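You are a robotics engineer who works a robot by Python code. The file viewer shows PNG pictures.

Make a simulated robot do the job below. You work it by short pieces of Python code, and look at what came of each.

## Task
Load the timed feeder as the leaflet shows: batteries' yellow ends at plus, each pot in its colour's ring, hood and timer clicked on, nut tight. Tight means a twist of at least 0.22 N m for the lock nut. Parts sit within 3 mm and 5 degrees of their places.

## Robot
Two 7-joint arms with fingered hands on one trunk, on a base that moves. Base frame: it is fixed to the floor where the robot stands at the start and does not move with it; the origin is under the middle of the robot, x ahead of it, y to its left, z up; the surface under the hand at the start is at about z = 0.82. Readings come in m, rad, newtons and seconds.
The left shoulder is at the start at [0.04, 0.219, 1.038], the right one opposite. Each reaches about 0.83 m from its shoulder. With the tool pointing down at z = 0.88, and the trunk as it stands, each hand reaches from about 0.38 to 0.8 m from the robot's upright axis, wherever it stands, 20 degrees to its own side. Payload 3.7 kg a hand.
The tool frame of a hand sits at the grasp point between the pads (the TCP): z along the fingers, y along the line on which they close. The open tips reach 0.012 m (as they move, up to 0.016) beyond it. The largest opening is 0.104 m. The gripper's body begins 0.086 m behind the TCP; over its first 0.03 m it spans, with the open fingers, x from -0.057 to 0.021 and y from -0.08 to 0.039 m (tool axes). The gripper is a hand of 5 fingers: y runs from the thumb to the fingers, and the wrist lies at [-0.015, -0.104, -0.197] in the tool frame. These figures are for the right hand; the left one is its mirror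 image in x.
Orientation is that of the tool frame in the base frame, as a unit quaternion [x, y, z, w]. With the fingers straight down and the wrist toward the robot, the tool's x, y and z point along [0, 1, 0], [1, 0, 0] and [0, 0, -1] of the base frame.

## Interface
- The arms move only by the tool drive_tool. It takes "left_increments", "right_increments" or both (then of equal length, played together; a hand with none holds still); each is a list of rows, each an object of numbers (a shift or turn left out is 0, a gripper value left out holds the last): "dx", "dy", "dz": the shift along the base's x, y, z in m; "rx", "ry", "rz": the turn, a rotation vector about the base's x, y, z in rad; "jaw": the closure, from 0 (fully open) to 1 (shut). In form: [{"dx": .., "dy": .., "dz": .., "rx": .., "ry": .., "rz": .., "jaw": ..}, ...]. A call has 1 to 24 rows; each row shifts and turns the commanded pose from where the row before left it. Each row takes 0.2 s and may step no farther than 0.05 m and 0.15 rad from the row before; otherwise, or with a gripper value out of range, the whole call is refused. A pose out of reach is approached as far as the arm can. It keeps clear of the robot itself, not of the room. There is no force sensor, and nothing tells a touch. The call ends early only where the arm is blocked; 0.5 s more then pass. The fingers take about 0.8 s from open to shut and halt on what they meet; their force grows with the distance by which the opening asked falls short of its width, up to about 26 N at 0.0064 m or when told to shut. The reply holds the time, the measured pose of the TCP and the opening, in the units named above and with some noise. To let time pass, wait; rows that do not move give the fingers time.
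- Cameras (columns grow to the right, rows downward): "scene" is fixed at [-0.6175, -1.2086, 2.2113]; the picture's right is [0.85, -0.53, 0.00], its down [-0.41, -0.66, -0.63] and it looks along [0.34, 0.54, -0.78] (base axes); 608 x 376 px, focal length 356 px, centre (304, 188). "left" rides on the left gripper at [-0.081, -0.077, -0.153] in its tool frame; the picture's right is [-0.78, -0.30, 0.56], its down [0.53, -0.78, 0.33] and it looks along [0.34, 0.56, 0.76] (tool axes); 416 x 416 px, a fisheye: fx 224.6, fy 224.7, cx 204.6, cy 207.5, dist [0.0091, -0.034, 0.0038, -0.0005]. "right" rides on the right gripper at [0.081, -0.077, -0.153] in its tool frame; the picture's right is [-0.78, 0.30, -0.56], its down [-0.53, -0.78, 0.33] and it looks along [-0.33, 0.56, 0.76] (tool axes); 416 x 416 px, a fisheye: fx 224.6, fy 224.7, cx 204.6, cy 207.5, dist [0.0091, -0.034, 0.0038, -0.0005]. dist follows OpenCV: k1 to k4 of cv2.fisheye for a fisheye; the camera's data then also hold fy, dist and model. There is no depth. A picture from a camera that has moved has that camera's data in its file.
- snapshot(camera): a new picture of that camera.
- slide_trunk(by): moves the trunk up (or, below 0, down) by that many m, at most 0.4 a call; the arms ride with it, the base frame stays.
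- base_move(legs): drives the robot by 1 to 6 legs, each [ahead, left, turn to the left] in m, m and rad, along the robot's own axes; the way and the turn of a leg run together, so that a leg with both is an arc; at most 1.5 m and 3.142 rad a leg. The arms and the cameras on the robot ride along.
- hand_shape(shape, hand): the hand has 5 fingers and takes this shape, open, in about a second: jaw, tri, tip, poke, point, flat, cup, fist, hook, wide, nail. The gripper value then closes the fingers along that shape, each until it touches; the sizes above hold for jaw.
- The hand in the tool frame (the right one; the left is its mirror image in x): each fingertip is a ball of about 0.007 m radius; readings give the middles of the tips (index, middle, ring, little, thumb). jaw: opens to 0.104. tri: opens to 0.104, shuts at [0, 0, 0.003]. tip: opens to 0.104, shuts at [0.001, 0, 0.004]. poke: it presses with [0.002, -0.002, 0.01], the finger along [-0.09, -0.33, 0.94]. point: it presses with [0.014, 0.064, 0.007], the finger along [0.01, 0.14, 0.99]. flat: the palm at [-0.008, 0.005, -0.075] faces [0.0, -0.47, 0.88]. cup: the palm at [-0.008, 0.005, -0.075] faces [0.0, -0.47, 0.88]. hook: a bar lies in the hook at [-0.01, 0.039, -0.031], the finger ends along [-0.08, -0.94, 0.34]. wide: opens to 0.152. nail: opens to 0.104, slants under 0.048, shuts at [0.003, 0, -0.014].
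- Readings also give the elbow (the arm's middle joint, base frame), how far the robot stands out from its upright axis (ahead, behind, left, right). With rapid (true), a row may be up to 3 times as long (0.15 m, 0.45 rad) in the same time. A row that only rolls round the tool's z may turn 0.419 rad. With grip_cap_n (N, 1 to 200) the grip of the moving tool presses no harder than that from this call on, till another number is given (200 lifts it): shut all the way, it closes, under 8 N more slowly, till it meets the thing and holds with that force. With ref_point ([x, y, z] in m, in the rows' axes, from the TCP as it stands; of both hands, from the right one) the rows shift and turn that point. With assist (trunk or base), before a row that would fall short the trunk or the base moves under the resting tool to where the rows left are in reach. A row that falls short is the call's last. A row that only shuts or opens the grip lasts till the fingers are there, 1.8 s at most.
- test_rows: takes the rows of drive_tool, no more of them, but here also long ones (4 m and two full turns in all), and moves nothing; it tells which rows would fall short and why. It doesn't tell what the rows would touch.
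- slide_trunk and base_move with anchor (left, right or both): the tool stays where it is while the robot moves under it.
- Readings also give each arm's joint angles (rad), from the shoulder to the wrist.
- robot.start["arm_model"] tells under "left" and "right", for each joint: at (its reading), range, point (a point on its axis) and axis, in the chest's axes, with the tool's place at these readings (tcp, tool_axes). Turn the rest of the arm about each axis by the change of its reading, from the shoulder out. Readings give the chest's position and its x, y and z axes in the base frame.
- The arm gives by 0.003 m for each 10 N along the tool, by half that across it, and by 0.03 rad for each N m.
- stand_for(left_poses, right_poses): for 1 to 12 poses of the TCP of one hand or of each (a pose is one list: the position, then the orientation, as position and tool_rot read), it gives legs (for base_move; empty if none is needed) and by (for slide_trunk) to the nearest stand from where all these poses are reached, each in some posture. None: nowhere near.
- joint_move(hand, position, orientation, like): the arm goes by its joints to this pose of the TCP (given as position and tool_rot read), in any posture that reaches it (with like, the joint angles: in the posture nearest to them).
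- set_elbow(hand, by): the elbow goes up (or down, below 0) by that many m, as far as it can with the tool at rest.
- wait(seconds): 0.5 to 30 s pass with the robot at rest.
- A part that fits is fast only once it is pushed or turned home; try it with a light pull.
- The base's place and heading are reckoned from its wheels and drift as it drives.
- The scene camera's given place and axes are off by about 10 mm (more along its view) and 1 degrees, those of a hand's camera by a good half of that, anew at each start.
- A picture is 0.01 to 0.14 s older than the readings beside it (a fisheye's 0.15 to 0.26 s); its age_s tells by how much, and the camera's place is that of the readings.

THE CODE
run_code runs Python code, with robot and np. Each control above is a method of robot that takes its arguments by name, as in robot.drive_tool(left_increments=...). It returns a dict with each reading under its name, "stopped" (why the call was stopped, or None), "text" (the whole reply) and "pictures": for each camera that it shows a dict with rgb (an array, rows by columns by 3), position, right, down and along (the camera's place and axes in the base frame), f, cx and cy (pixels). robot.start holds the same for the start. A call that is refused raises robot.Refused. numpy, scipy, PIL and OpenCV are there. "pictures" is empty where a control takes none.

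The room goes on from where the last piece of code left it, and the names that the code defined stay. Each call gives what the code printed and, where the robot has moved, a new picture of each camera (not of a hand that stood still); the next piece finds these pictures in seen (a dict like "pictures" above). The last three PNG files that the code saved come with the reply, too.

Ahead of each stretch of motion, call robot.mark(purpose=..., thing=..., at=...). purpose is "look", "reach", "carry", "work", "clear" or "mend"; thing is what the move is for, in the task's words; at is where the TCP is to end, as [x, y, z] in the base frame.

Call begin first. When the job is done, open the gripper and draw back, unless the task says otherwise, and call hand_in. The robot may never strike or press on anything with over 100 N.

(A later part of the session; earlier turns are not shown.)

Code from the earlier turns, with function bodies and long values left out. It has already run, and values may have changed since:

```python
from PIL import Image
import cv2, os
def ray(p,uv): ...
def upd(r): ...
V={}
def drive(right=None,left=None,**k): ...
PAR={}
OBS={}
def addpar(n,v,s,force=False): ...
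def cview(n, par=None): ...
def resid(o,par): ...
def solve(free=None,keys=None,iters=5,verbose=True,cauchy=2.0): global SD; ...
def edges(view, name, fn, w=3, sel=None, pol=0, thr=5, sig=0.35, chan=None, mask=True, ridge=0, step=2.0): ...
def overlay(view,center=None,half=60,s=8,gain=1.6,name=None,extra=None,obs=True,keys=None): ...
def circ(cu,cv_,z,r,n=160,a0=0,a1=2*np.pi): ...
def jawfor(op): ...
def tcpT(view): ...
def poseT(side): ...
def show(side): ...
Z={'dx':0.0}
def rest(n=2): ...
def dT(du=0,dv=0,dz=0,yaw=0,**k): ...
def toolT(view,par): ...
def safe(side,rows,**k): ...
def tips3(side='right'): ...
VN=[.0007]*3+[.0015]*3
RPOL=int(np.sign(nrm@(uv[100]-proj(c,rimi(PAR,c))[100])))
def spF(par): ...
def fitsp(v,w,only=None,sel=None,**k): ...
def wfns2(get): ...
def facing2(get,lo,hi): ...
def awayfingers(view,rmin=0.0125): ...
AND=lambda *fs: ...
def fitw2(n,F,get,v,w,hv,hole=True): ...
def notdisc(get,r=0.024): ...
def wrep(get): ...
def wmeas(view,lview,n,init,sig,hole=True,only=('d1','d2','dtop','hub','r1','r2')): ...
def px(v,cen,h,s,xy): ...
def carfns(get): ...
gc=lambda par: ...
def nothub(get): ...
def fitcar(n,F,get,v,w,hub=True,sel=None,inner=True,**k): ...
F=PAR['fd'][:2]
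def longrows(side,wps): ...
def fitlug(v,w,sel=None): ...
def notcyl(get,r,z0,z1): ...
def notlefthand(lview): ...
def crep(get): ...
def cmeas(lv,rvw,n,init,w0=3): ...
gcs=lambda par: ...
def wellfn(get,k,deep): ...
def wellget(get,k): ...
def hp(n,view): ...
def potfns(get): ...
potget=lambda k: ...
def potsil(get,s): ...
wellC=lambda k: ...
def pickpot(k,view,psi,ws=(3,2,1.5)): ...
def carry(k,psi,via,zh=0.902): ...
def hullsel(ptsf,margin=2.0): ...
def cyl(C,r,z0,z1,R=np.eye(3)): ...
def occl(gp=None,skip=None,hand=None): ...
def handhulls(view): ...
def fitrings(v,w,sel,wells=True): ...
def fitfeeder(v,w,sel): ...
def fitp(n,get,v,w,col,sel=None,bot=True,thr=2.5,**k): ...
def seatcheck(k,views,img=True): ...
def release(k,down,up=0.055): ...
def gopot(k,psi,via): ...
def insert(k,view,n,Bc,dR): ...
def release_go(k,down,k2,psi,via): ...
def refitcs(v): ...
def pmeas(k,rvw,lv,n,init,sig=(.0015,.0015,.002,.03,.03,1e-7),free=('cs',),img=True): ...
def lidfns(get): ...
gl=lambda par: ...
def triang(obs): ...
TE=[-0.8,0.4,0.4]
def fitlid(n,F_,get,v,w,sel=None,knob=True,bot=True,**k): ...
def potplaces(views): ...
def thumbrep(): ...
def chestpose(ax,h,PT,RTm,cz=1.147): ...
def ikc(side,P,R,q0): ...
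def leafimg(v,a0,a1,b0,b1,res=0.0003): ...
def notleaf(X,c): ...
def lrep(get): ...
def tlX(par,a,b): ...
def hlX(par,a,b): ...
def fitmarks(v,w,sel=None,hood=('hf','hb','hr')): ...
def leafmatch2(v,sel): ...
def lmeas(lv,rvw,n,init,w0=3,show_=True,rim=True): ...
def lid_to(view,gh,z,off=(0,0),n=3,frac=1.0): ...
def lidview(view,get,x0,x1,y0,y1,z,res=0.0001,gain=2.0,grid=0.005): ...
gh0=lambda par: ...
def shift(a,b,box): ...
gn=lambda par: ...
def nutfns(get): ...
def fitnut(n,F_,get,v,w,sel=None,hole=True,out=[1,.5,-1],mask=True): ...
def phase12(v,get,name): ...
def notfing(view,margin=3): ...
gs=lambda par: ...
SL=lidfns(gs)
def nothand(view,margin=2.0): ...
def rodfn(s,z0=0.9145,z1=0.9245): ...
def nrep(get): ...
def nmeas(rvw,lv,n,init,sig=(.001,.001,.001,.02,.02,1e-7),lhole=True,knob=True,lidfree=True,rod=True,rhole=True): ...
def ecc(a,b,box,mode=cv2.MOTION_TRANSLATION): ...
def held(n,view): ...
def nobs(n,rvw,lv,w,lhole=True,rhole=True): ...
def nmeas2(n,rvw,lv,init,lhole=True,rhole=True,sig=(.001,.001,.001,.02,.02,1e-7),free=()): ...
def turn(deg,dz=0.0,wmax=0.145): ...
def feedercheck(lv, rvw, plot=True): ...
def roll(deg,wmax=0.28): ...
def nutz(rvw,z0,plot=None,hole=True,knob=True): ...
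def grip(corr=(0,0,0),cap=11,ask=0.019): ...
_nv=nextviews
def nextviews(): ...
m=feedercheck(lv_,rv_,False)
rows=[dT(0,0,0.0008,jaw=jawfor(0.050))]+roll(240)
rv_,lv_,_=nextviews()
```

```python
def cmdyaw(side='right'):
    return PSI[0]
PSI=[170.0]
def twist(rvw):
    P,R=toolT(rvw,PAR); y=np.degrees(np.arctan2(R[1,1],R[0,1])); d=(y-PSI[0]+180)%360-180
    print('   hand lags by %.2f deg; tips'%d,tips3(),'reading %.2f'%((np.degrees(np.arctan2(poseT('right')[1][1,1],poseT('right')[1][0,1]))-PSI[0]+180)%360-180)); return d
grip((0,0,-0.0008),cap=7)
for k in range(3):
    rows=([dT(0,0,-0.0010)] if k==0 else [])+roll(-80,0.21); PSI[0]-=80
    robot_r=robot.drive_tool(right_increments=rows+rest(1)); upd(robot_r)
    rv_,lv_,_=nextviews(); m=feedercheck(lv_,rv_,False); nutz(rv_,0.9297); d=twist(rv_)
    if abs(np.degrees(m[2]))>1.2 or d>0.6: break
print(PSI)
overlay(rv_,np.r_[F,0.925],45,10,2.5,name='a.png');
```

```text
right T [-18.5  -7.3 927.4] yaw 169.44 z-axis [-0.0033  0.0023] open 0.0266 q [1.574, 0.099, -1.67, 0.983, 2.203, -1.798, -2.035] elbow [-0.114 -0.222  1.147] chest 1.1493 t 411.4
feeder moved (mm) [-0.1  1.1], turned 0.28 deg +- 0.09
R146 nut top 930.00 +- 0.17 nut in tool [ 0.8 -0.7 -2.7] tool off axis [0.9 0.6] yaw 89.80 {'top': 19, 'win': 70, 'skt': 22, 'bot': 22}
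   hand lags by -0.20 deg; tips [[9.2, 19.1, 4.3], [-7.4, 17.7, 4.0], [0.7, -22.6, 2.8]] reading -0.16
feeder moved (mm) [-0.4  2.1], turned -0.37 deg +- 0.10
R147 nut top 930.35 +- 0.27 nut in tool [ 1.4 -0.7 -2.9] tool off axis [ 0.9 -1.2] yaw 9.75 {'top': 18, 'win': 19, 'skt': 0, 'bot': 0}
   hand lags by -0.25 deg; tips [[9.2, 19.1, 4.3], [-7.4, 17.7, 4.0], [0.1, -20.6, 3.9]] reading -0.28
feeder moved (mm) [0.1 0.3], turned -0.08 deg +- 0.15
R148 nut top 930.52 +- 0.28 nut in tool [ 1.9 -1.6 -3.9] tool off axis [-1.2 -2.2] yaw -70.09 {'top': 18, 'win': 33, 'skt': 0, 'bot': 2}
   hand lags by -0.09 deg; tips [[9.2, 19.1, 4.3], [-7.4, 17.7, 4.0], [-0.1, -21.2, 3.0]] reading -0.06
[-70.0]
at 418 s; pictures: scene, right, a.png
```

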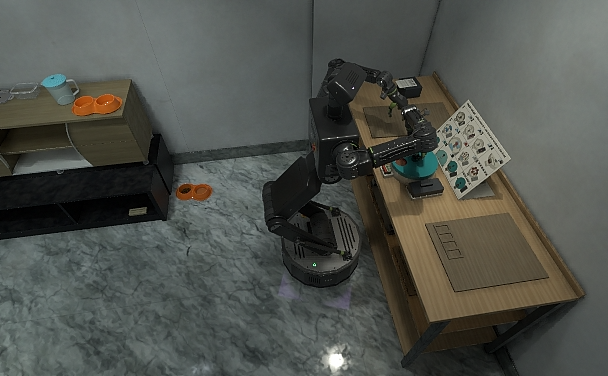

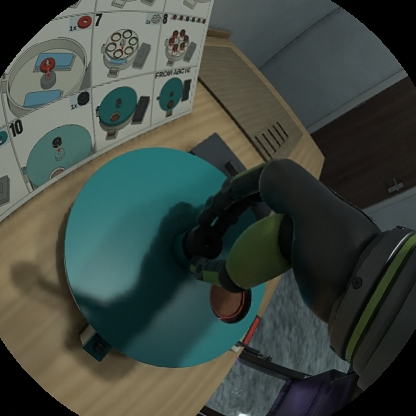

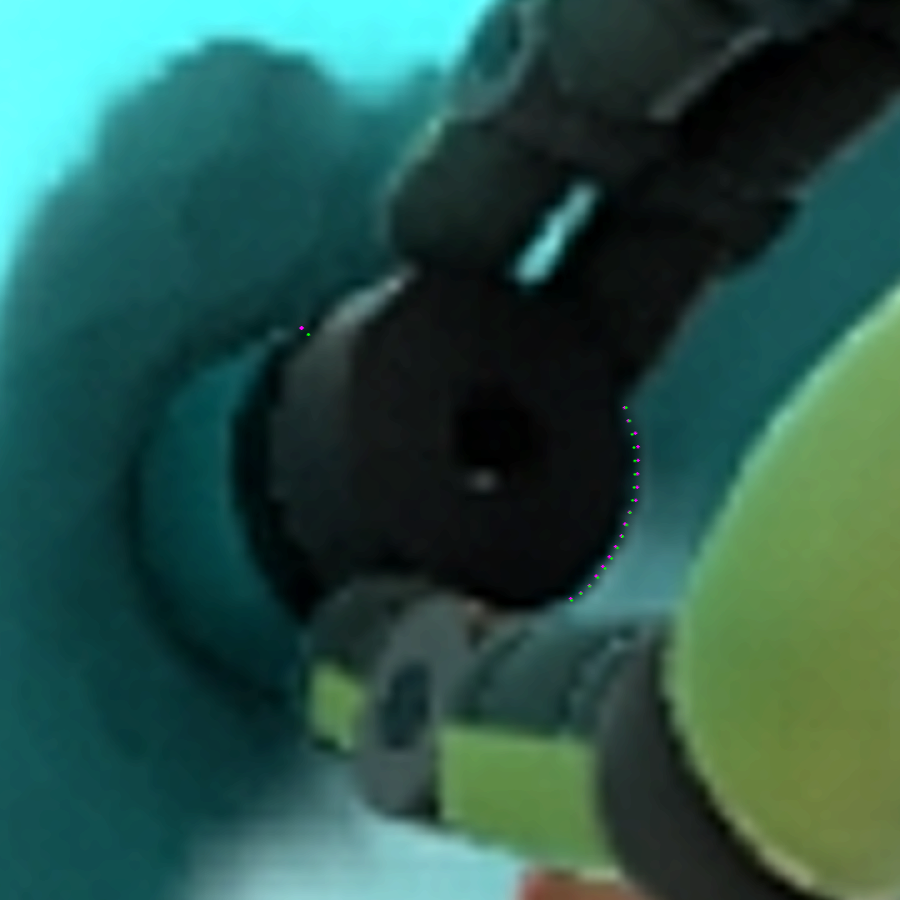

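```python
rows=[dT(0,0,0.0010,jaw=jawfor(0.050))]+roll(240); PSI[0]=170.0
safe('right',rows+rest(2))
rv_,lv_,_=nextviews(); print(rv_,lv_)
zt=nutz(rv_,0.9295); twist(rv_)
Image.fromarray(np.hstack([overlay(v,np.r_[F,0.92],30,8,2.4,obs=False) for v in ('R141','R143','R145',rv_)])).save('a.png')
Image.fromarray(np.hstack([overlay(v,np.r_[F,0.92],20,12,2.6,obs=False) for v in ('L90','L92','L94',lv_)])).save('b.png')
```

```text
right T [-18.7  -8.4 928.7] yaw 169.64 z-axis [-0.0015  0.0046] open 0.0499 q [1.574, 0.106, -1.66, 0.995, 2.199, -1.799, -2.03] elbow [-0.115 -0.229  1.146] chest 1.1474 t 422.2
R149 L98
R149 nut top 929.98 +- 0.21 nut in tool [ 0.3 -1.3 -2.3] tool off axis [-1.2  0.6] yaw 169.58 {'top': 37, 'win': 38, 'skt': 2, 'bot': 14}
   hand lags by -0.42 deg; tips [[9.1, 31.3, 4.5], [-7.9, 32.3, 3.7], [-0.3, -32.4, 2.5]] reading -0.36
at 422 s; pictures: scene, right, a.png, b.png
```

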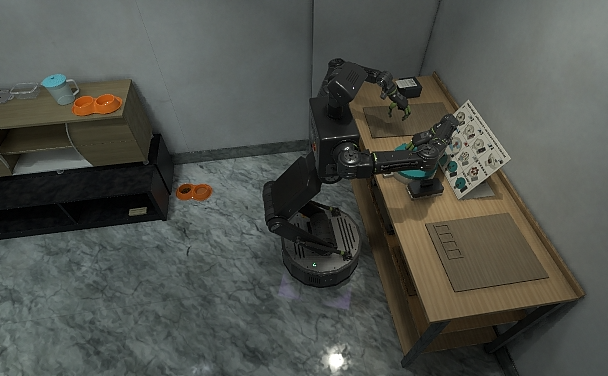

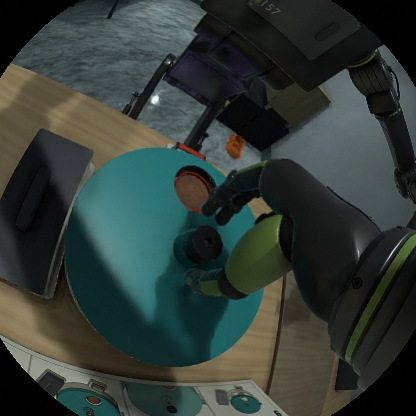

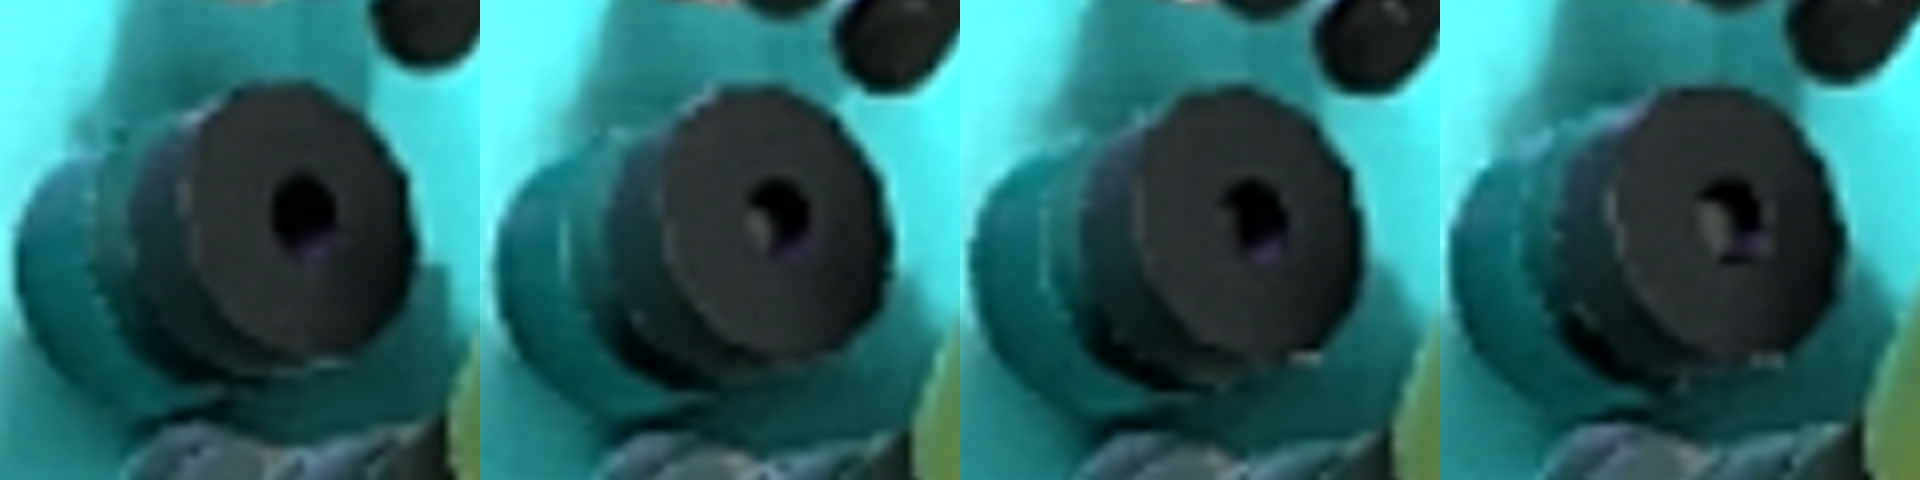

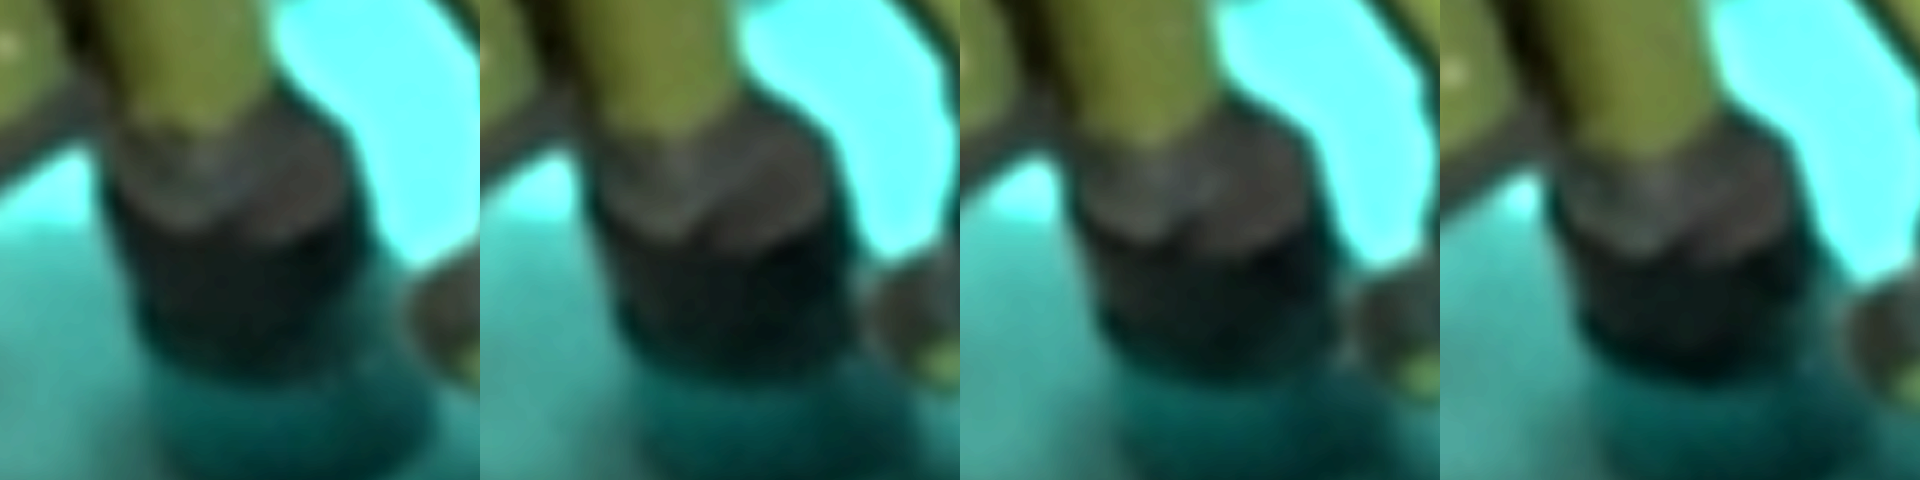

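```python
def stroke(cap=7,corr=(0,0,-0.0005),segs=(80,80,80),pre=-0.001,z0=0.9293):
    global rv_,lv_
    grip(corr,cap=cap)
    for k,a in enumerate(segs):
        rows=([dT(0,0,pre)] if k==0 and pre else [])+roll(-a,0.21); PSI[0]-=a
        r=robot.drive_tool(right_increments=rows+rest(1)); upd(r)
        if r['stopped']: print('STOPPED',r['stopped'])
        rv_,lv_,_=nextviews(); m=feedercheck(lv_,rv_,False); nutz(rv_,z0); d=twist(rv_)
        if abs(np.degrees(m[2]))>1.2 or d>0.35 or r['stopped']: return False
    return True
ok=stroke(corr=(0.0005,-0.0003,-0.0002),pre=-0.0008)
print(ok,PSI)
overlay(rv_,np.r_[F,0.925],45,10,2.5,name='a.png');
```

```text
right T [-18.   -8.3 928.2] yaw 170.09 z-axis [-0.0016  0.0033] open 0.0263 q [1.574, 0.101, -1.66, 0.986, 2.197, -1.806, -2.037] elbow [-0.115 -0.226  1.147] chest 1.1474 t 424.5
feeder moved (mm) [-0.3  0.2], turned -0.43 deg +- 0.09
R150 nut top 928.99 +- 0.18 nut in tool [ 0.6  0.6 -1.9] tool off axis [ 0.6 -0.6] yaw 90.05 {'top': 18, 'win': 70, 'skt': 20, 'bot': 22}
   hand lags by 0.05 deg; tips [[9.0, 20.3, 4.0], [-9.2, 18.5, 3.8], [0.5, -21.6, 2.9]] reading -0.24
feeder moved (mm) [0.3 0.7], turned -0.34 deg +- 0.09
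R151 nut top 929.74 +- 0.25 nut in tool [ 1.3 -0.5 -2.5] tool off axis [ 0.8 -1.2] yaw 9.92 {'top': 18, 'win': 68, 'skt': 0, 'bot': 0}
   hand lags by -0.08 deg; tips [[9.0, 18.3, 4.6], [-9.2, 18.5, 3.8], [0.0, -20.5, 2.9]] reading -0.21
feeder moved (mm) [1.  1.9], turned -0.63 deg +- 0.16
R152 nut top 931.52 +- 0.27 nut in tool [ 5.  -4.3 -6.2] tool off axis [-3.3 -5.8] yaw -70.18 {'top': 19, 'win': 35, 'skt': 0, 'bot': 3}
   hand lags by -0.18 deg; tips [[9.1, 17.3, 3.4], [-9.4, 18.0, 3.9], [-1.9, -22.2, 2.9]] reading -0.34
True [-70.0]
at 431 s; pictures: scene, right, a.png
```

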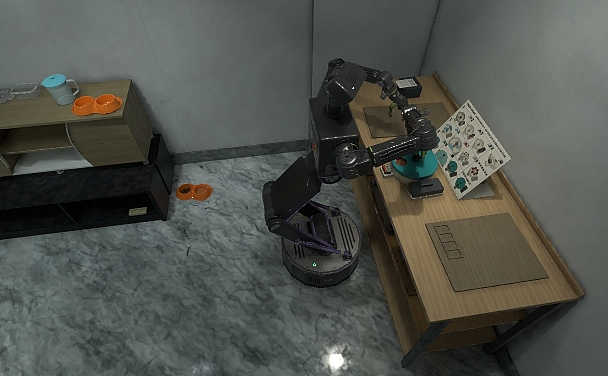

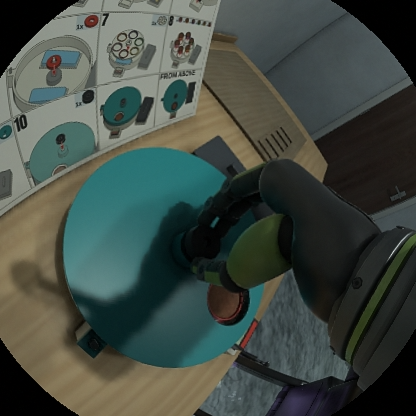

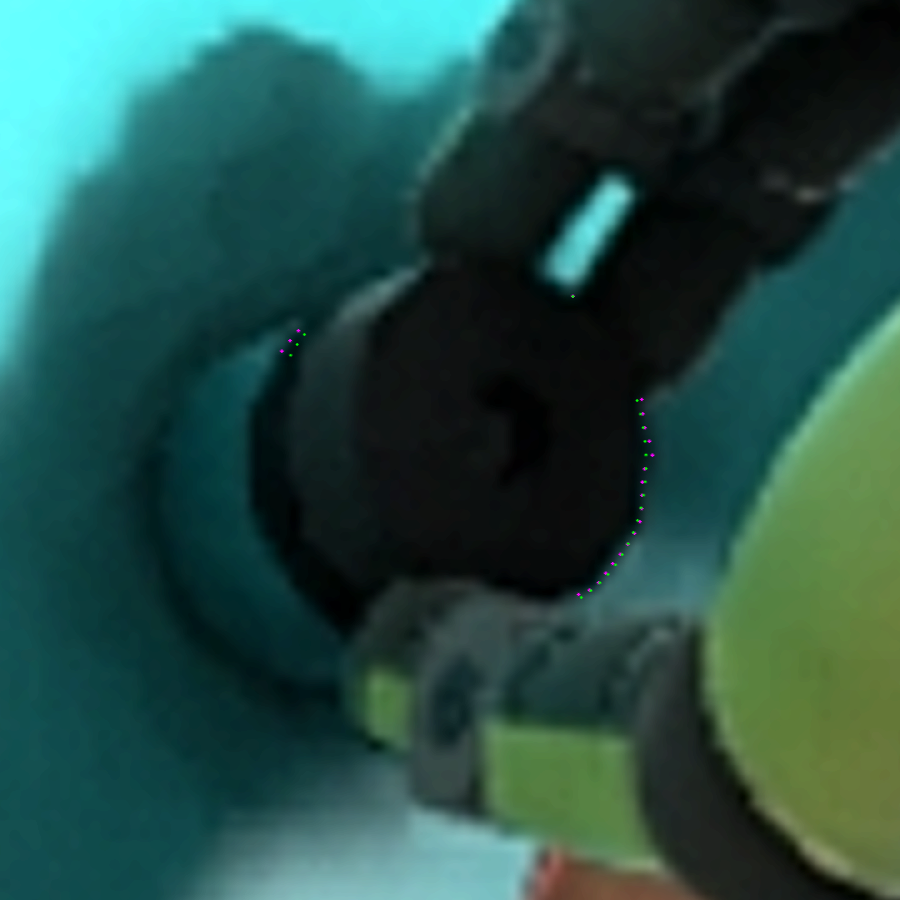

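```python
show('right'); print(lv_)
Image.fromarray(np.hstack([np.clip(cv2.resize(V[v]['rgb'][150:330,130:310],None,fx=5,fy=5,interpolation=cv2.INTER_CUBIC)*2.2,0,255).astype(np.uint8) for v in ('R148','R152')])).save('a.png')
Image.fromarray(np.hstack([np.clip(cv2.resize(V[v]['rgb'][30:230,216:416],None,fx=4.5,fy=4.5,interpolation=cv2.INTER_CUBIC)*1.4,0,255).astype(np.uint8) for v in ('L97',lv_)])).save('b.png')
for nm,box in (('tab',(272,160,308,200)),('timer',(392,115,416,175)),('window',(345,88,392,128)),('leaflet',(90,70,190,140))): print(nm,ecc('L97',lv_,box))
for v in ('R148','R152'):
    P,R=tcpT(v); print(v,(P*1000).round(1),R[:2,2].round(4),np.degrees(np.arctan2(R[1,1],R[0,1])).round(2))
```

```text
right T [-19.7  -9.1 927.5] yaw -70.34 z-axis [-0.0064 -0.0063] open 0.0248 q [1.836, -0.026, -1.951, 1.515, 1.592, -1.799, 2.681] elbow [-0.123 -0.187  1.225] chest 1.1472 t 430.7
L101
tab (array([0.48, 0.05], dtype=float32), 0.979)
timer (array([-0.05, -0.2 ], dtype=float32), 0.995)
window (array([ 0.04, -0.12], dtype=float32), 0.989)
leaflet (array([-0.06, -0.17], dtype=float32), 0.99)
R148 [-18.3  -9.9 928.4] [-0.0017 -0.0001] -70.06
R152 [-19.7  -9.1 927.5] [-0.0064 -0.0064] -70.34
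at 431 s; pictures: a.png, b.png
```

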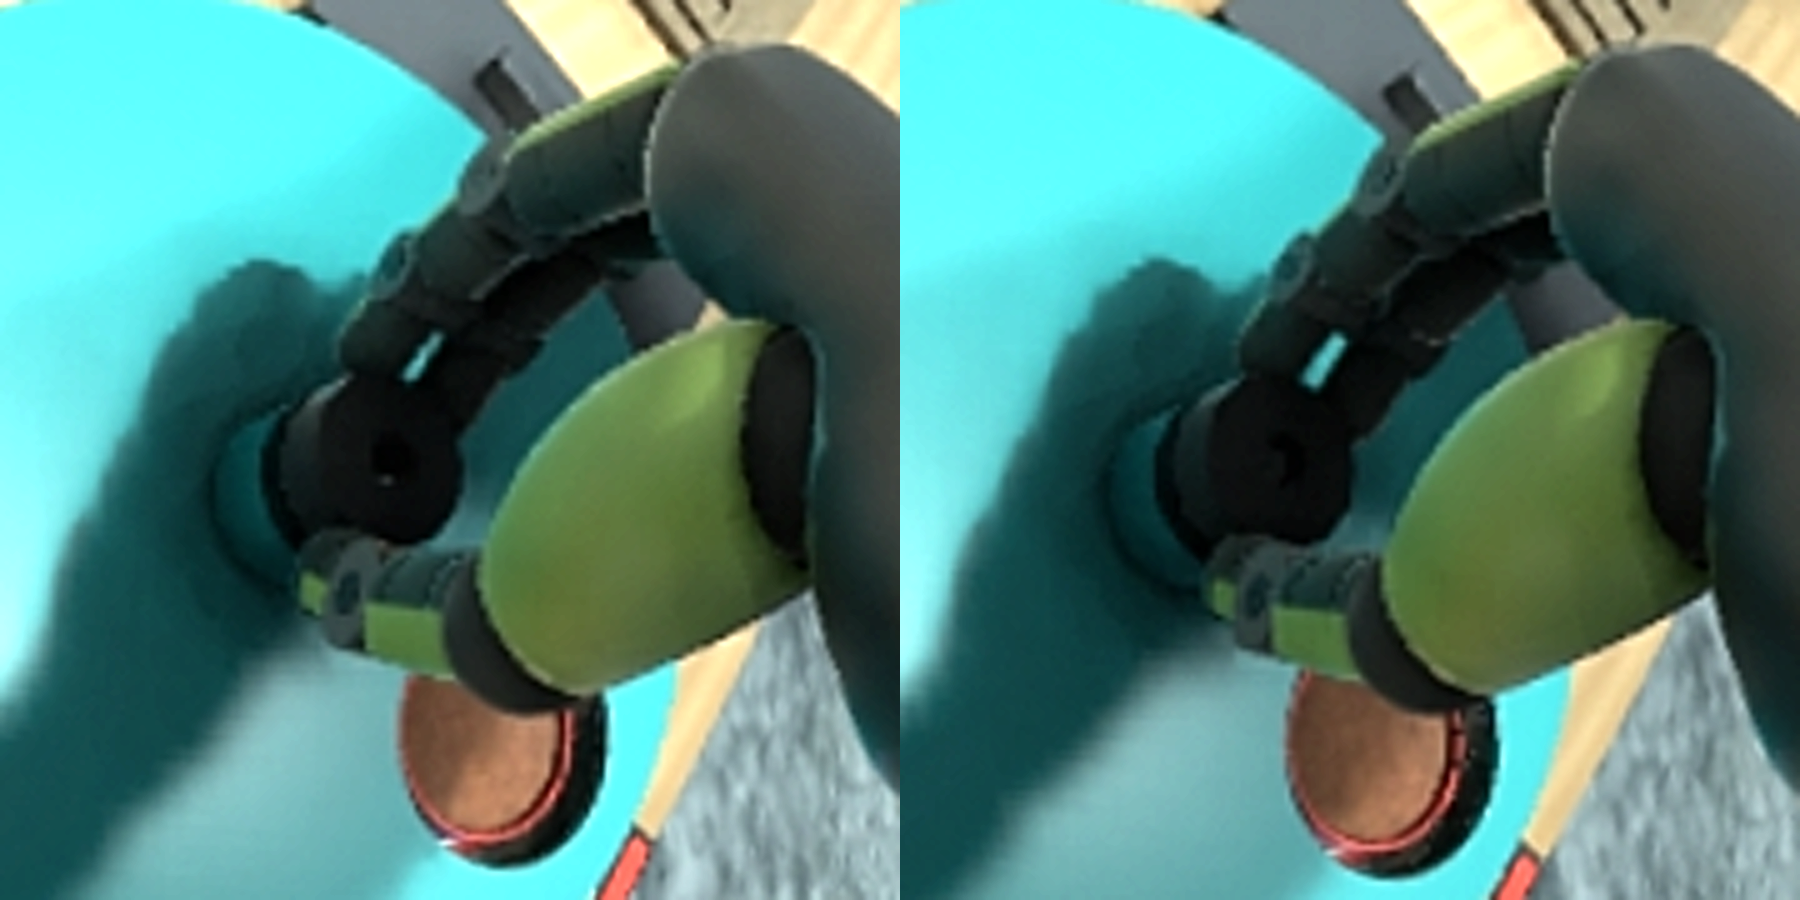

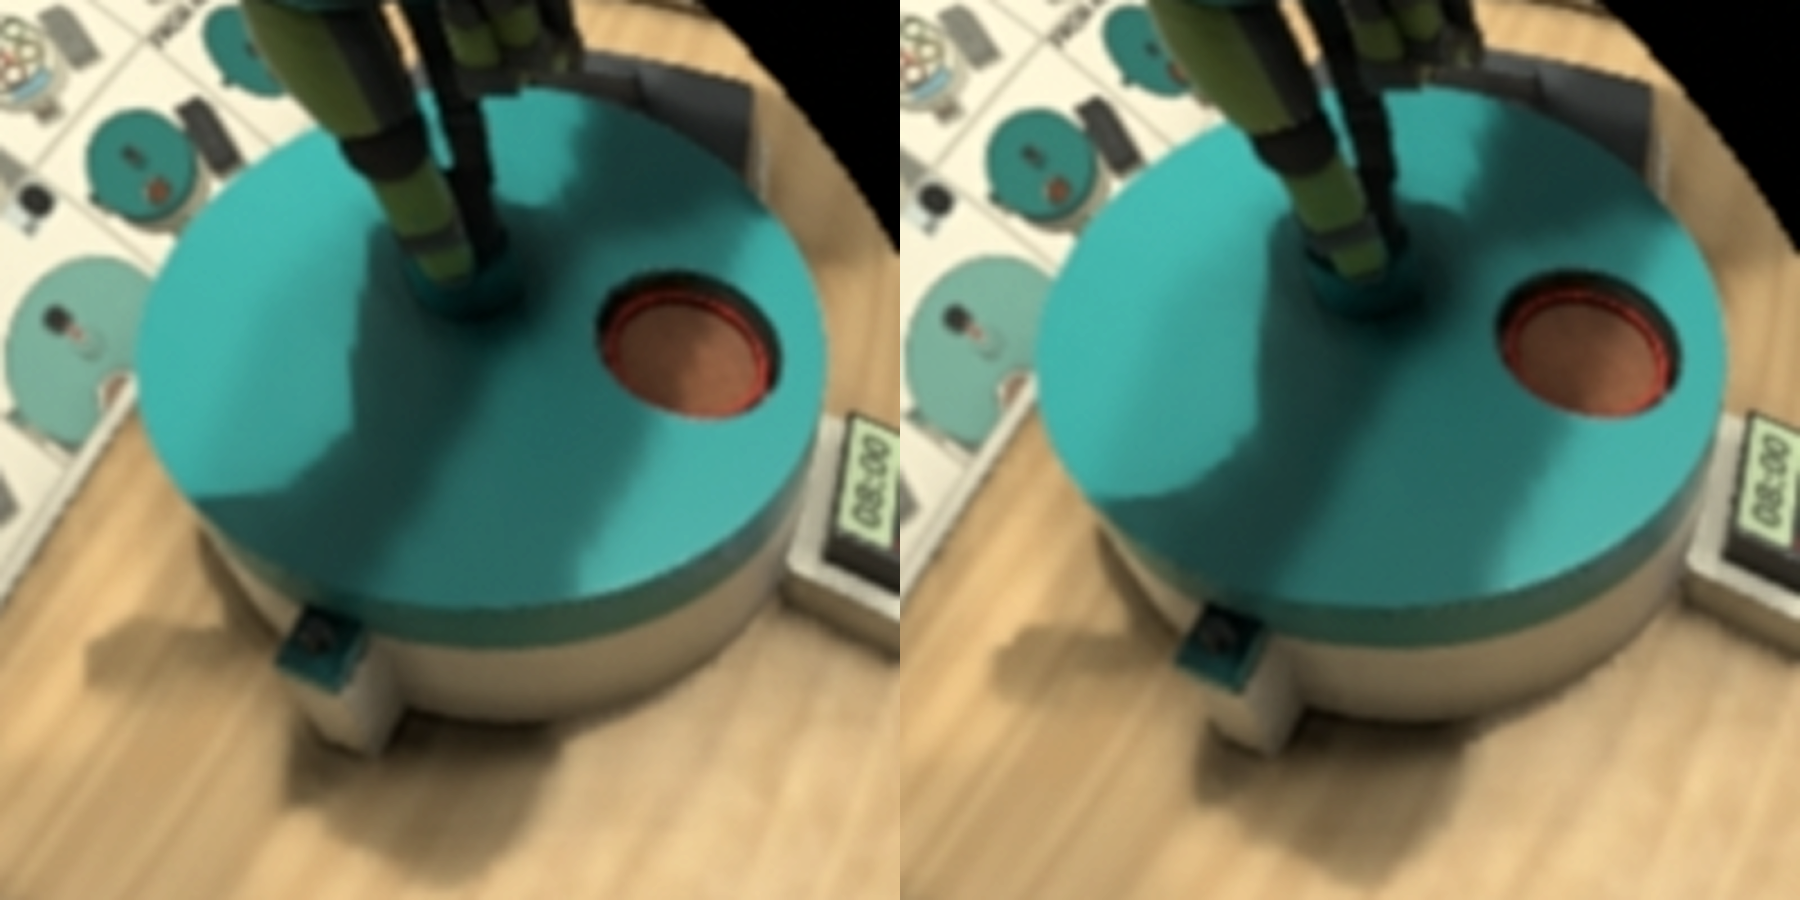

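```python
def truehand(rvw,psi,plot=None,wide=(6,4,3,2,1.5,1.2)):
    OBS.clear(); n='vn_'+rvw; cview(rvw); addpar(n,np.zeros(6),[.006,.006,.006,.03,.03,.03],force=True)
    g=lambda par:(np.r_[F,0.929],np.eye(3)); nn=notcyl(g,0.018,0,-0.018); nl=notcyl(gs,0.117,0,-0.0225)
    for w in wide:
        edges(rvw,'lstop',SL['top'],w=w,thr=4,step=3,chan=TE,pol=-RPOL,sel=nn)
        edges(rvw,'lswin',SL['win'],w=w,thr=4,step=2,chan=TE,pol=RPOL,sel=nn)
        leafmatch2(rvw,notcyl(gs,0.117,0,-0.06))
        if w<4: fitmarks(rvw,max(w,1.5),sel=nl,hood=('hf','hb'))
        solve(free=lambda m:m==n,verbose=False)
    P,R=toolT(rvw,PAR); y=np.degrees(np.arctan2(R[1,1],R[0,1])); Pm,Rm=tcpT(rvw); ym=np.degrees(np.arctan2(Rm[1,1],Rm[0,1]))
    rr=np.concatenate([resid(o,PAR) for o in OBS.values() if len(o['idx'])])
    print(rvw,'cmd %.0f: true-cmd %.2f deg, true-reading %.2f deg'%(psi,(y-psi+180)%360-180,(y-ym+180)%360-180),'tool',((P-np.r_[F,0])*1000).round(1),'tilt',R[:2,2].round(4),'leaf pts',sum(k[1].startswith('lp') for k in OBS),'med',np.median(np.abs(rr)).round(2))
    if plot: overlay(rvw,(208,208),208,2,1.4,name=plot)
    return (y-psi+180)%360-180
for v,p in (('R139',80),('R140',-70),('R142',-70),('R144',-70),('R146',90),('R147',10),('R148',-70),('R150',90),('R151',10),('R152',-70)): truehand(v,p,plot='a.png' if v=='R152' else None)
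```

```text
R139 cmd 80: true-cmd 0.16 deg, true-reading -0.09 deg tool [1.000e-01 3.000e-01 9.305e+02] tilt [-0.0032 -0.0046] leaf pts 2 med 0.54
R140 cmd -70: true-cmd -0.14 deg, true-reading 0.01 deg tool [-5.000e-01 -1.100e+00  9.302e+02] tilt [-0.0042 -0.0046] leaf pts 7 med 0.31
R142 cmd -70: true-cmd -0.02 deg, true-reading 0.05 deg tool [  0.   -1.3 929. ] tilt [-0.0016 -0.0036] leaf pts 7 med 0.27
R144 cmd -70: true-cmd 0.18 deg, true-reading 0.23 deg tool [ 3.00e-01 -1.80e+00  9.28e+02] tilt [-0.0029 -0.0035] leaf pts 7 med 0.3
R146 cmd 90: true-cmd -0.03 deg, true-reading 0.13 deg tool [1.800e+00 3.000e-01 9.275e+02] tilt [-0.0071 -0.0012] leaf pts 1 med 0.41
R147 cmd 10: true-cmd 2.50 deg, true-reading 2.78 deg tool [ 9.000e-01 -2.200e+00  9.271e+02] tilt [0.0078 0.0005] leaf pts 13 med 0.51
R148 cmd -70: true-cmd -0.09 deg, true-reading -0.03 deg tool [-5.000e-01 -2.100e+00  9.268e+02] tilt [-0.0043  0.0001] leaf pts 7 med 0.27
R150 cmd 90: true-cmd 0.93 deg, true-reading 1.17 deg tool [ 1.600e+00 -5.000e-01  9.273e+02] tilt [-0.0108  0.0028] leaf pts 1 med 0.4
R151 cmd 10: true-cmd 0.33 deg, true-reading 0.54 deg tool [ 5.000e-01 -1.500e+00  9.272e+02] tilt [ 0.0023 -0.0022] leaf pts 13 med 0.53
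R152 cmd -70: true-cmd 2.07 deg, true-reading 2.41 deg tool [ -1.6  -3.  927.3] tilt [-0.0045 -0.0004] leaf pts 7 med 0.28
at 431 s; pictures: a.png
```

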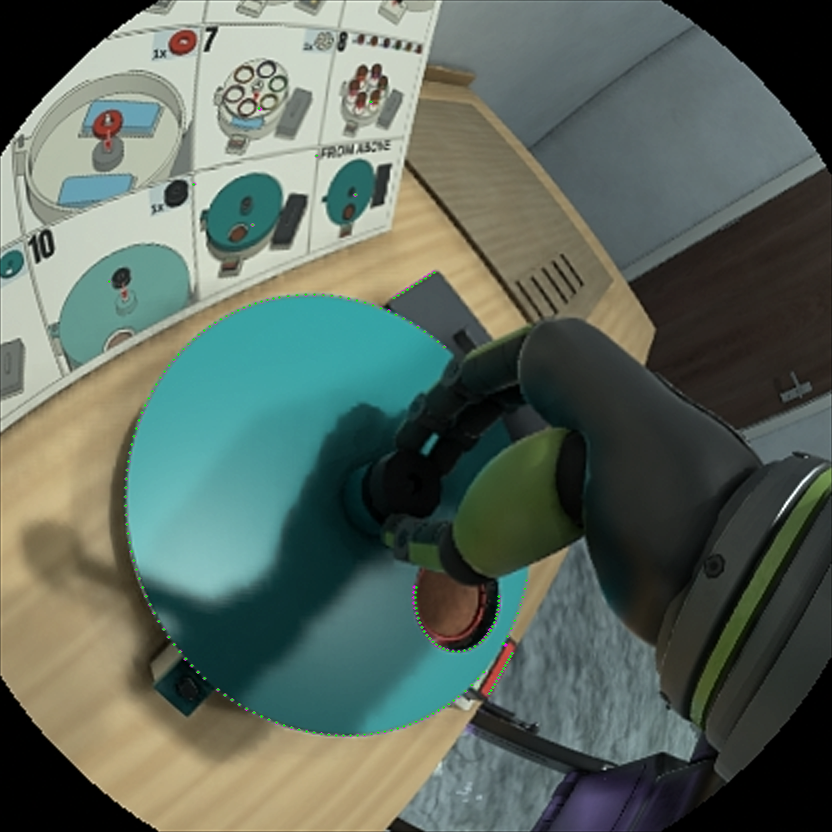

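```python
r=robot.wait(seconds=0.5); upd(r); show('right'); print(tips3())
rv_,lv_,_=nextviews(); truehand(rv_,-70); addpar('vn_'+rv_,np.zeros(6),VN,force=True); nutz(rv_,0.929)
Image.fromarray(np.hstack([np.clip(cv2.resize(V[v]['rgb'][190:300,150:260],None,fx=6,fy=6,interpolation=cv2.INTER_CUBIC)*2.6,0,255).astype(np.uint8) for v in ('R144','R148',rv_)])).save('a.png')
```

```text
right T [-19.9  -9.1 927.6] yaw -70.37 z-axis [-0.0057 -0.0068] open 0.0249 q [1.836, -0.026, -1.951, 1.515, 1.592, -1.799, 2.681] elbow [-0.123 -0.187  1.225] chest 1.1472 t 431.2
[[9.1, 17.3, 3.4], [-9.4, 18.0, 3.9], [-1.9, -22.2, 2.9]]
R153 cmd -70: true-cmd -0.28 deg, true-reading 0.09 deg tool [ -1.3  -2.8 927.4] tilt [-0.0055 -0.0058] leaf pts 7 med 0.25
R153 nut top 929.59 +- 0.27 nut in tool [ 2.9 -2.1 -2.6] tool off axis [-2.  -2.9] yaw -70.36 {'top': 19, 'win': 34, 'skt': 0, 'bot': 2}
at 431 s; pictures: scene, a.png
```

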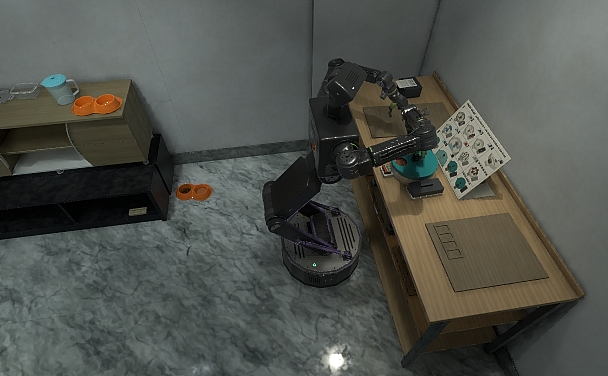

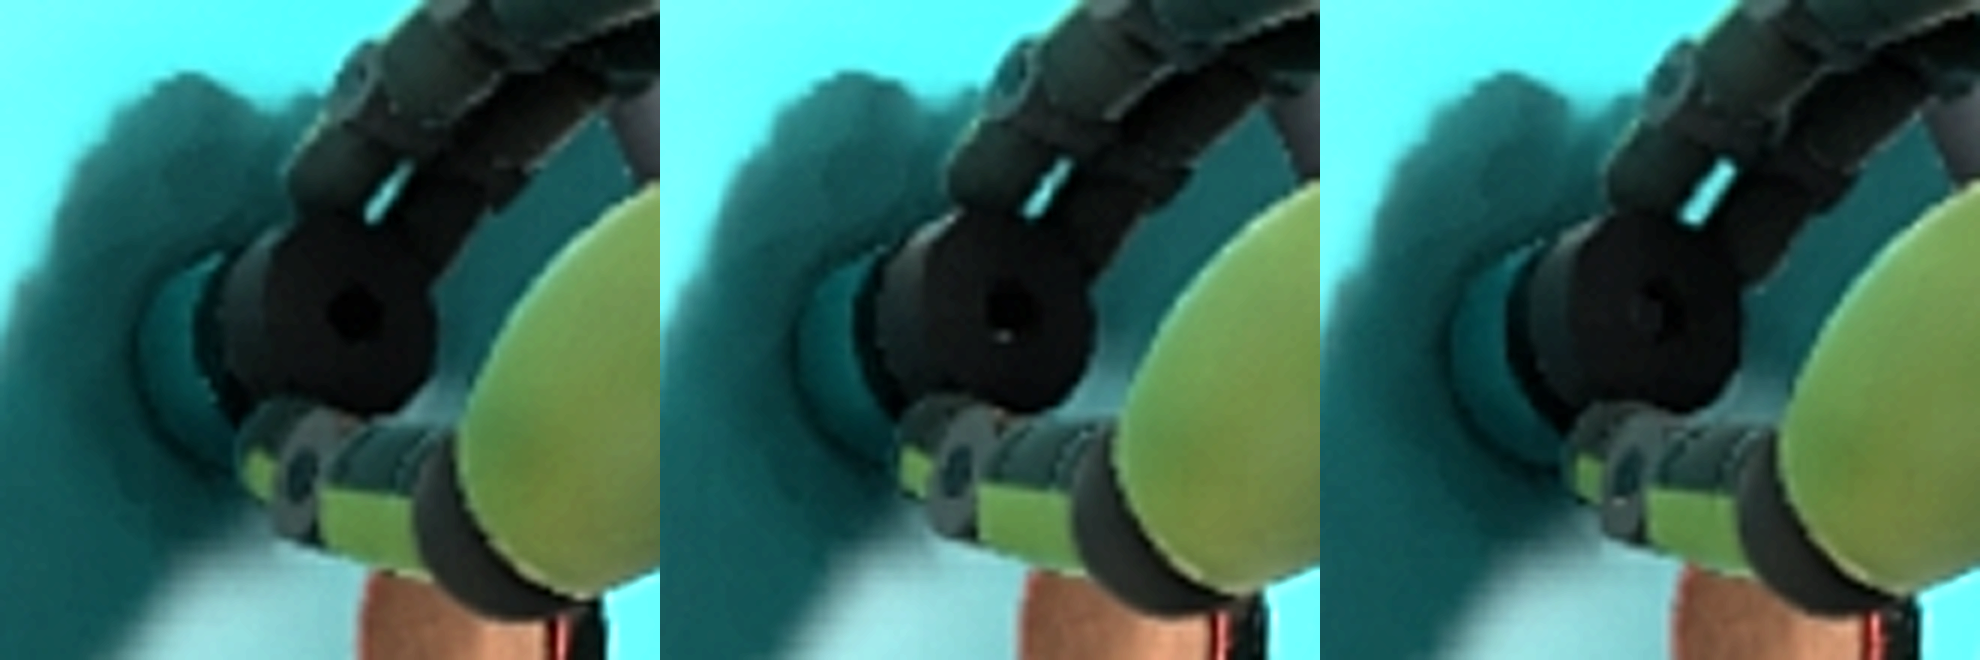

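```python
rows=[dT(-0.0003,0.0006,0.0008,jaw=jawfor(0.050))]+roll(240); PSI[0]=170.0
safe('right',rows+rest(3))
rv_,lv_,_=nextviews(); print(rv_,lv_)
zt=nutz(rv_,0.929); twist(rv_); g=lambda par:(np.r_[spF(par)[:2],zt],np.eye(3))
Image.fromarray(np.hstack([overlay(v,np.r_[F,0.92],30,8,2.4,obs=False) for v in ('R143','R145','R149',rv_)])).save('a.png')
Image.fromarray(np.hstack([overlay(v,np.r_[F,0.92],20,12,2.6,obs=False) for v in ('L92','L94','L98',lv_)])).save('b.png')
```

```text
right T [-19.4  -5.4 928.6] yaw 169.91 z-axis [-0.0014  0.0033] open 0.0507 q [1.59, 0.096, -1.693, 0.984, 2.224, -1.792, -2.044] elbow [-0.115 -0.225  1.154] chest 1.1484 t 435.5
R154 L103
R154 nut top 929.08 +- 0.17 nut in tool [ 1.  -0.6 -1. ] tool off axis [-0.4  1.1] yaw 169.81 {'top': 37, 'win': 39, 'skt': 12, 'bot': 17}
   hand lags by -0.19 deg; tips [[9.7, 31.8, 4.8], [-8.1, 31.5, 3.1], [0.0, -34.0, 2.9]] reading -0.09
at 436 s; pictures: scene, right, a.png, b.png
```

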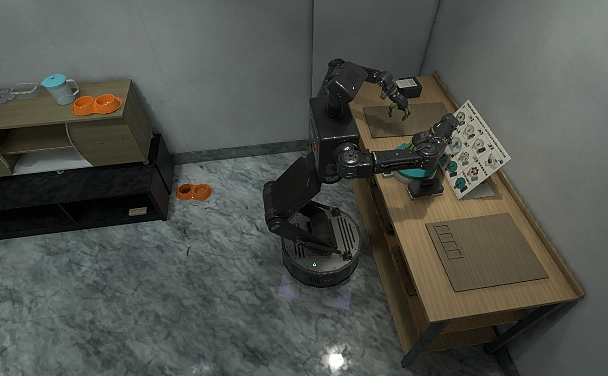

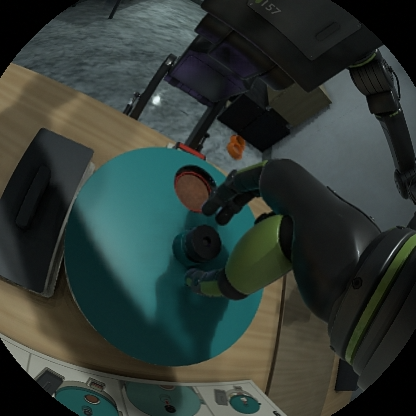

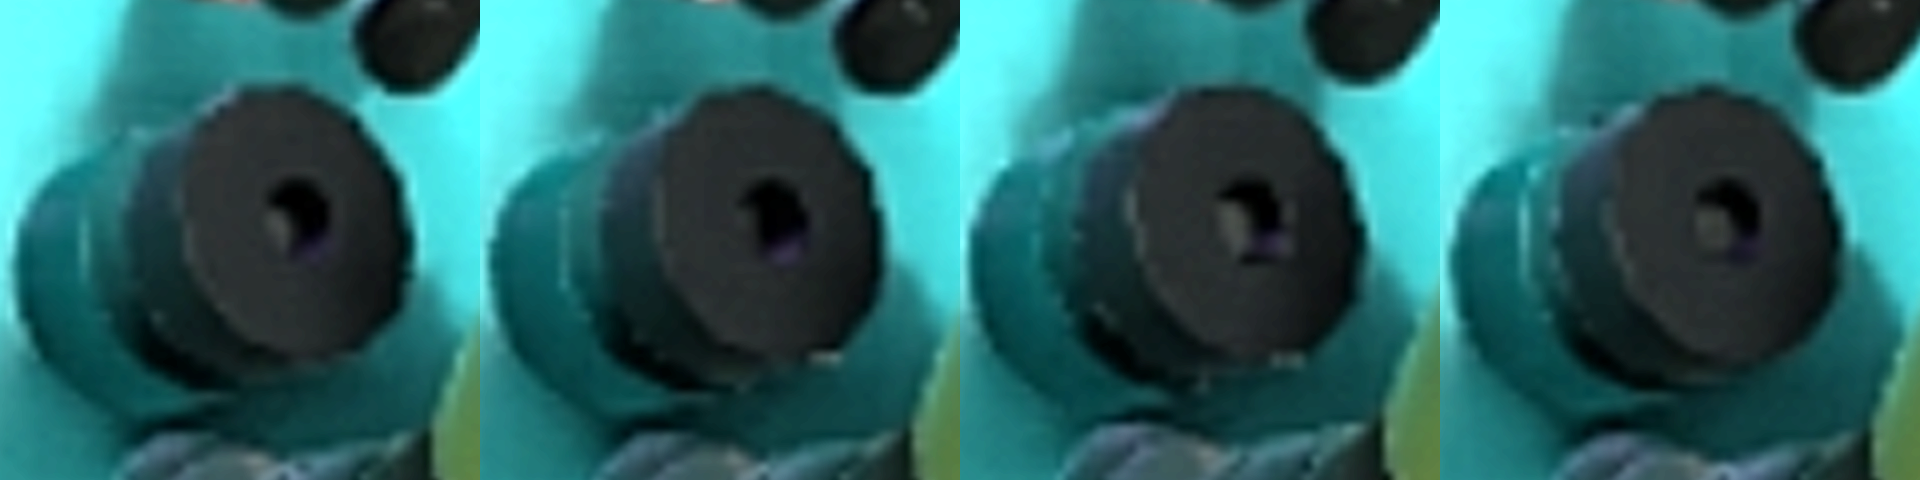

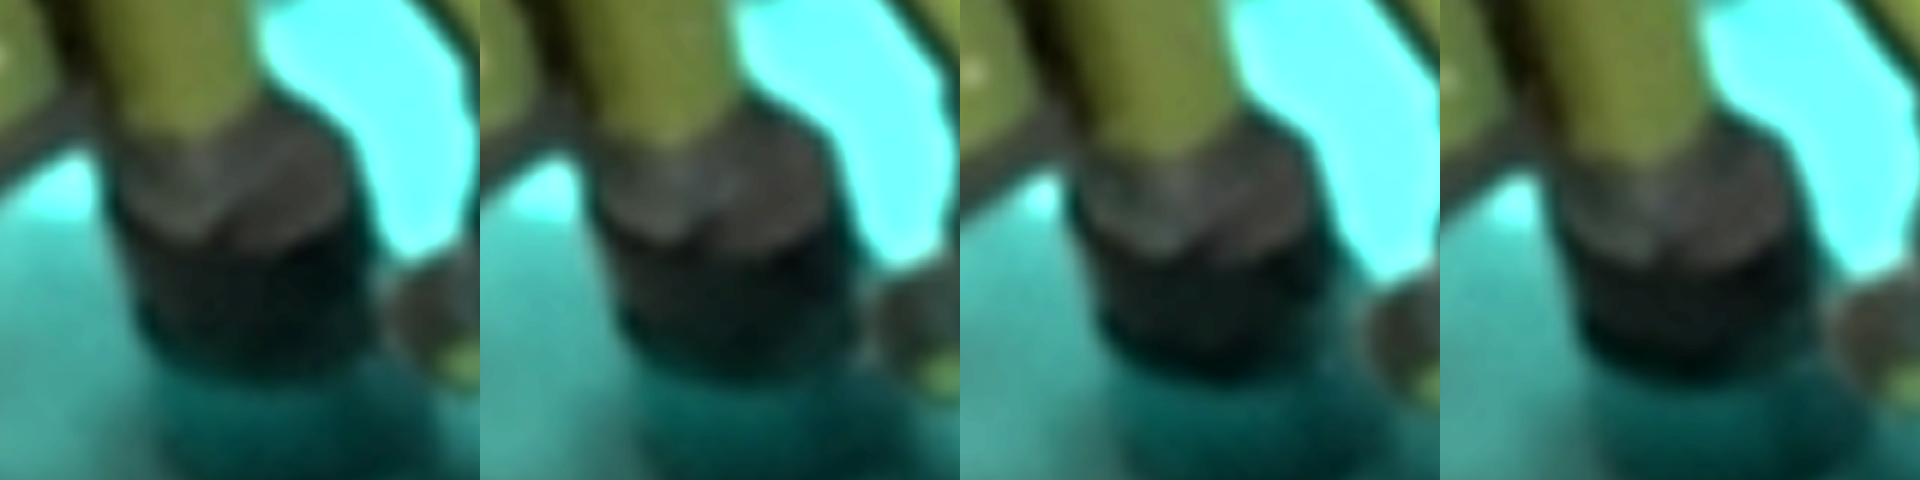

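```python
def nutphase(rvw,z,ret=False,thr=5):
    S=spF(PAR)[:2].copy(); g=lambda par:(np.r_[S,z],np.eye(3))
    f=lambda par,c:circ(S[0],S[1],z,0.0156,400)
    def nf(X,c):
        P,R=toolT(rvw,PAR); t=V[rvw]['tips'][[0,1,4]]; Xl=(X-P)@R
        return np.min([np.hypot(*(Xl[:,:2]-q[:2]).T) for q in t],0)>0.0095
    edges(rvw,'ph',f,w=2,thr=thr,step=0.5,chan=[-.5,1,.5],pol=RPOL,sel=AND(facing2(g,-2,0.0),nf),mask=False)
    o=OBS.pop((rvw,'ph'),None)
    if o is None or len(o['idx'])<12: print(rvw,'no edge'); return None
    c=cview(rvw); out=[]
    for uv in o['uv']:
        d=np.ravel(ray(c,uv)); t=(z-c['position'][2])/d[2]; X=c['position']+t*d-np.r_[S,z]; out.append((np.arctan2(X[1],X[0]),np.hypot(*X[:2])))
    a,r=np.array(out).T; A=np.c_[np.cos(12*a),np.sin(12*a),np.ones(len(a)),np.cos(a),np.sin(a)]; k=np.linalg.lstsq(A,r,rcond=None)[0]
    sd=np.std(r-A@k); amp=np.hypot(*k[:2]); ph=np.degrees(np.arctan2(k[1],k[0]))/12%30
    print(rvw,'corner at %.1f deg (amp %.2f mm, rms %.2f, n %d)'%(ph,amp*1000,sd*1000,len(a))); return ph
for v in ('R137','R138','R139','R140','R141','R142','R143','R144','R145','R146','R148','R149','R153','R154'): nutphase(v,PAR['nz_'+v][0])
```

```text
R137 corner at 5.9 deg (amp 0.21 mm, rms 0.19, n 38)
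R138 corner at 1.0 deg (amp 0.16 mm, rms 0.15, n 37)
R139 corner at 14.0 deg (amp 0.07 mm, rms 0.13, n 40)
R140 corner at 10.7 deg (amp 0.26 mm, rms 0.16, n 40)
R141 corner at 7.5 deg (amp 0.22 mm, rms 0.14, n 83)
R142 corner at 21.8 deg (amp 0.05 mm, rms 0.09, n 40)
R143 corner at 10.6 deg (amp 0.11 mm, rms 0.16, n 83)
R144 corner at 19.3 deg (amp 0.12 mm, rms 0.13, n 39)
R145 corner at 14.7 deg (amp 0.17 mm, rms 0.14, n 83)
R146 corner at 29.3 deg (amp 0.07 mm, rms 0.11, n 38)
R148 corner at 13.6 deg (amp 0.09 mm, rms 0.19, n 40)
R149 corner at 12.1 deg (amp 0.10 mm, rms 0.19, n 83)
R153 corner at 22.2 deg (amp 0.18 mm, rms 0.13, n 40)
R154 corner at 19.6 deg (amp 0.21 mm, rms 0.11, n 83)
at 436 s; pictures: none, as the robot has not moved
```

```python
def fingers(a,b):
    out=[]
    for nm,box in (('thumb',(206,262,228,284)),('index',(205,192,226,216))):
        try: s,cc=ecc(a,b,box); out.append('%s %s (%.2f)'%(nm,s,cc))
        except cv2.error: out.append(nm+' ?')
    print('   finger shift px:',*out)
def look(z0=0.9288):
    global rv_,lv_
    rv_,lv_,_=nextviews(); d=truehand(rv_,PSI[0],wide=(4,3,2,1.5,1.2)); addpar('vn_'+rv_,np.zeros(6),VN,force=True)
    m=feedercheck(lv_,rv_,False); z=nutz(rv_,z0); nutphase(rv_,z); print('   tips',tips3()); return d,m,z
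drive(right=[dT(0.0003,-0.0005,-0.0006,jaw=jawfor(0.036)),dict(Z,jaw=jawfor(0.019))]+rest(2),grip_cap_n=10)
look(); G0=rv_
r=robot.drive_tool(right_increments=turn(-25,-0.0005)+rest(2)); upd(r); PSI[0]-=25
look(); fingers(G0,rv_)
Image.fromarray(np.hstack([np.clip(cv2.resize(V[v]['rgb'][170:300,150:280],None,fx=7,fy=7,interpolation=cv2.INTER_CUBIC)*2.2,0,255).astype(np.uint8) for v in (G0,rv_)])).save('a.png')
```

```text
right T [-18.6  -6.8 928.8] yaw 169.88 z-axis [-0.001   0.0027] open 0.0258 q [1.59, 0.096, -1.693, 0.981, 2.224, -1.794, -2.047] elbow [-0.115 -0.225  1.154] chest 1.1484 t 438.0
R155 cmd 170: true-cmd -0.24 deg, true-reading -0.12 deg tool [ 1.000e-01 -2.000e-01  9.278e+02] tilt [0.0017 0.0066] leaf pts 0 med 0.38
feeder moved (mm) [-0.1  0.4], turned -0.00 deg +- 0.15
R155 nut top 929.45 +- 0.23 nut in tool [ 0.7 -0.1 -1.8] tool off axis [0.1 0.7] yaw 169.83 {'top': 18, 'win': 40, 'skt': 2, 'bot': 12}
R155 corner at 12.7 deg (amp 0.11 mm, rms 0.15, n 37)
   tips [[9.0, 18.8, 4.6], [-8.7, 18.7, 3.1], [-0.3, -20.5, 3.6]]
R156 cmd 145: true-cmd 0.55 deg, true-reading 0.20 deg tool [  0.   -1.3 927.4] tilt [0.0016 0.0006] leaf pts 3 med 0.41
feeder moved (mm) [-0.3  0.5], turned 0.03 deg +- 0.14
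R156 nut top 928.75 +- 0.18 nut in tool [-1.2  0.9 -1.1] tool off axis [ 0.1 -1.5] yaw 145.31 {'top': 20, 'win': 65, 'skt': 16, 'bot': 19}
R156 corner at 14.7 deg (amp 0.28 mm, rms 0.12, n 39)
   tips [[9.3, 17.3, 3.7], [-8.2, 19.5, 4.2], [-2.9, -19.8, 2.8]]
   finger shift px: thumb [2.32 0.62] (0.96) index [-0.76 -0.8 ] (0.92)
at 439 s; pictures: scene, right, a.png
```

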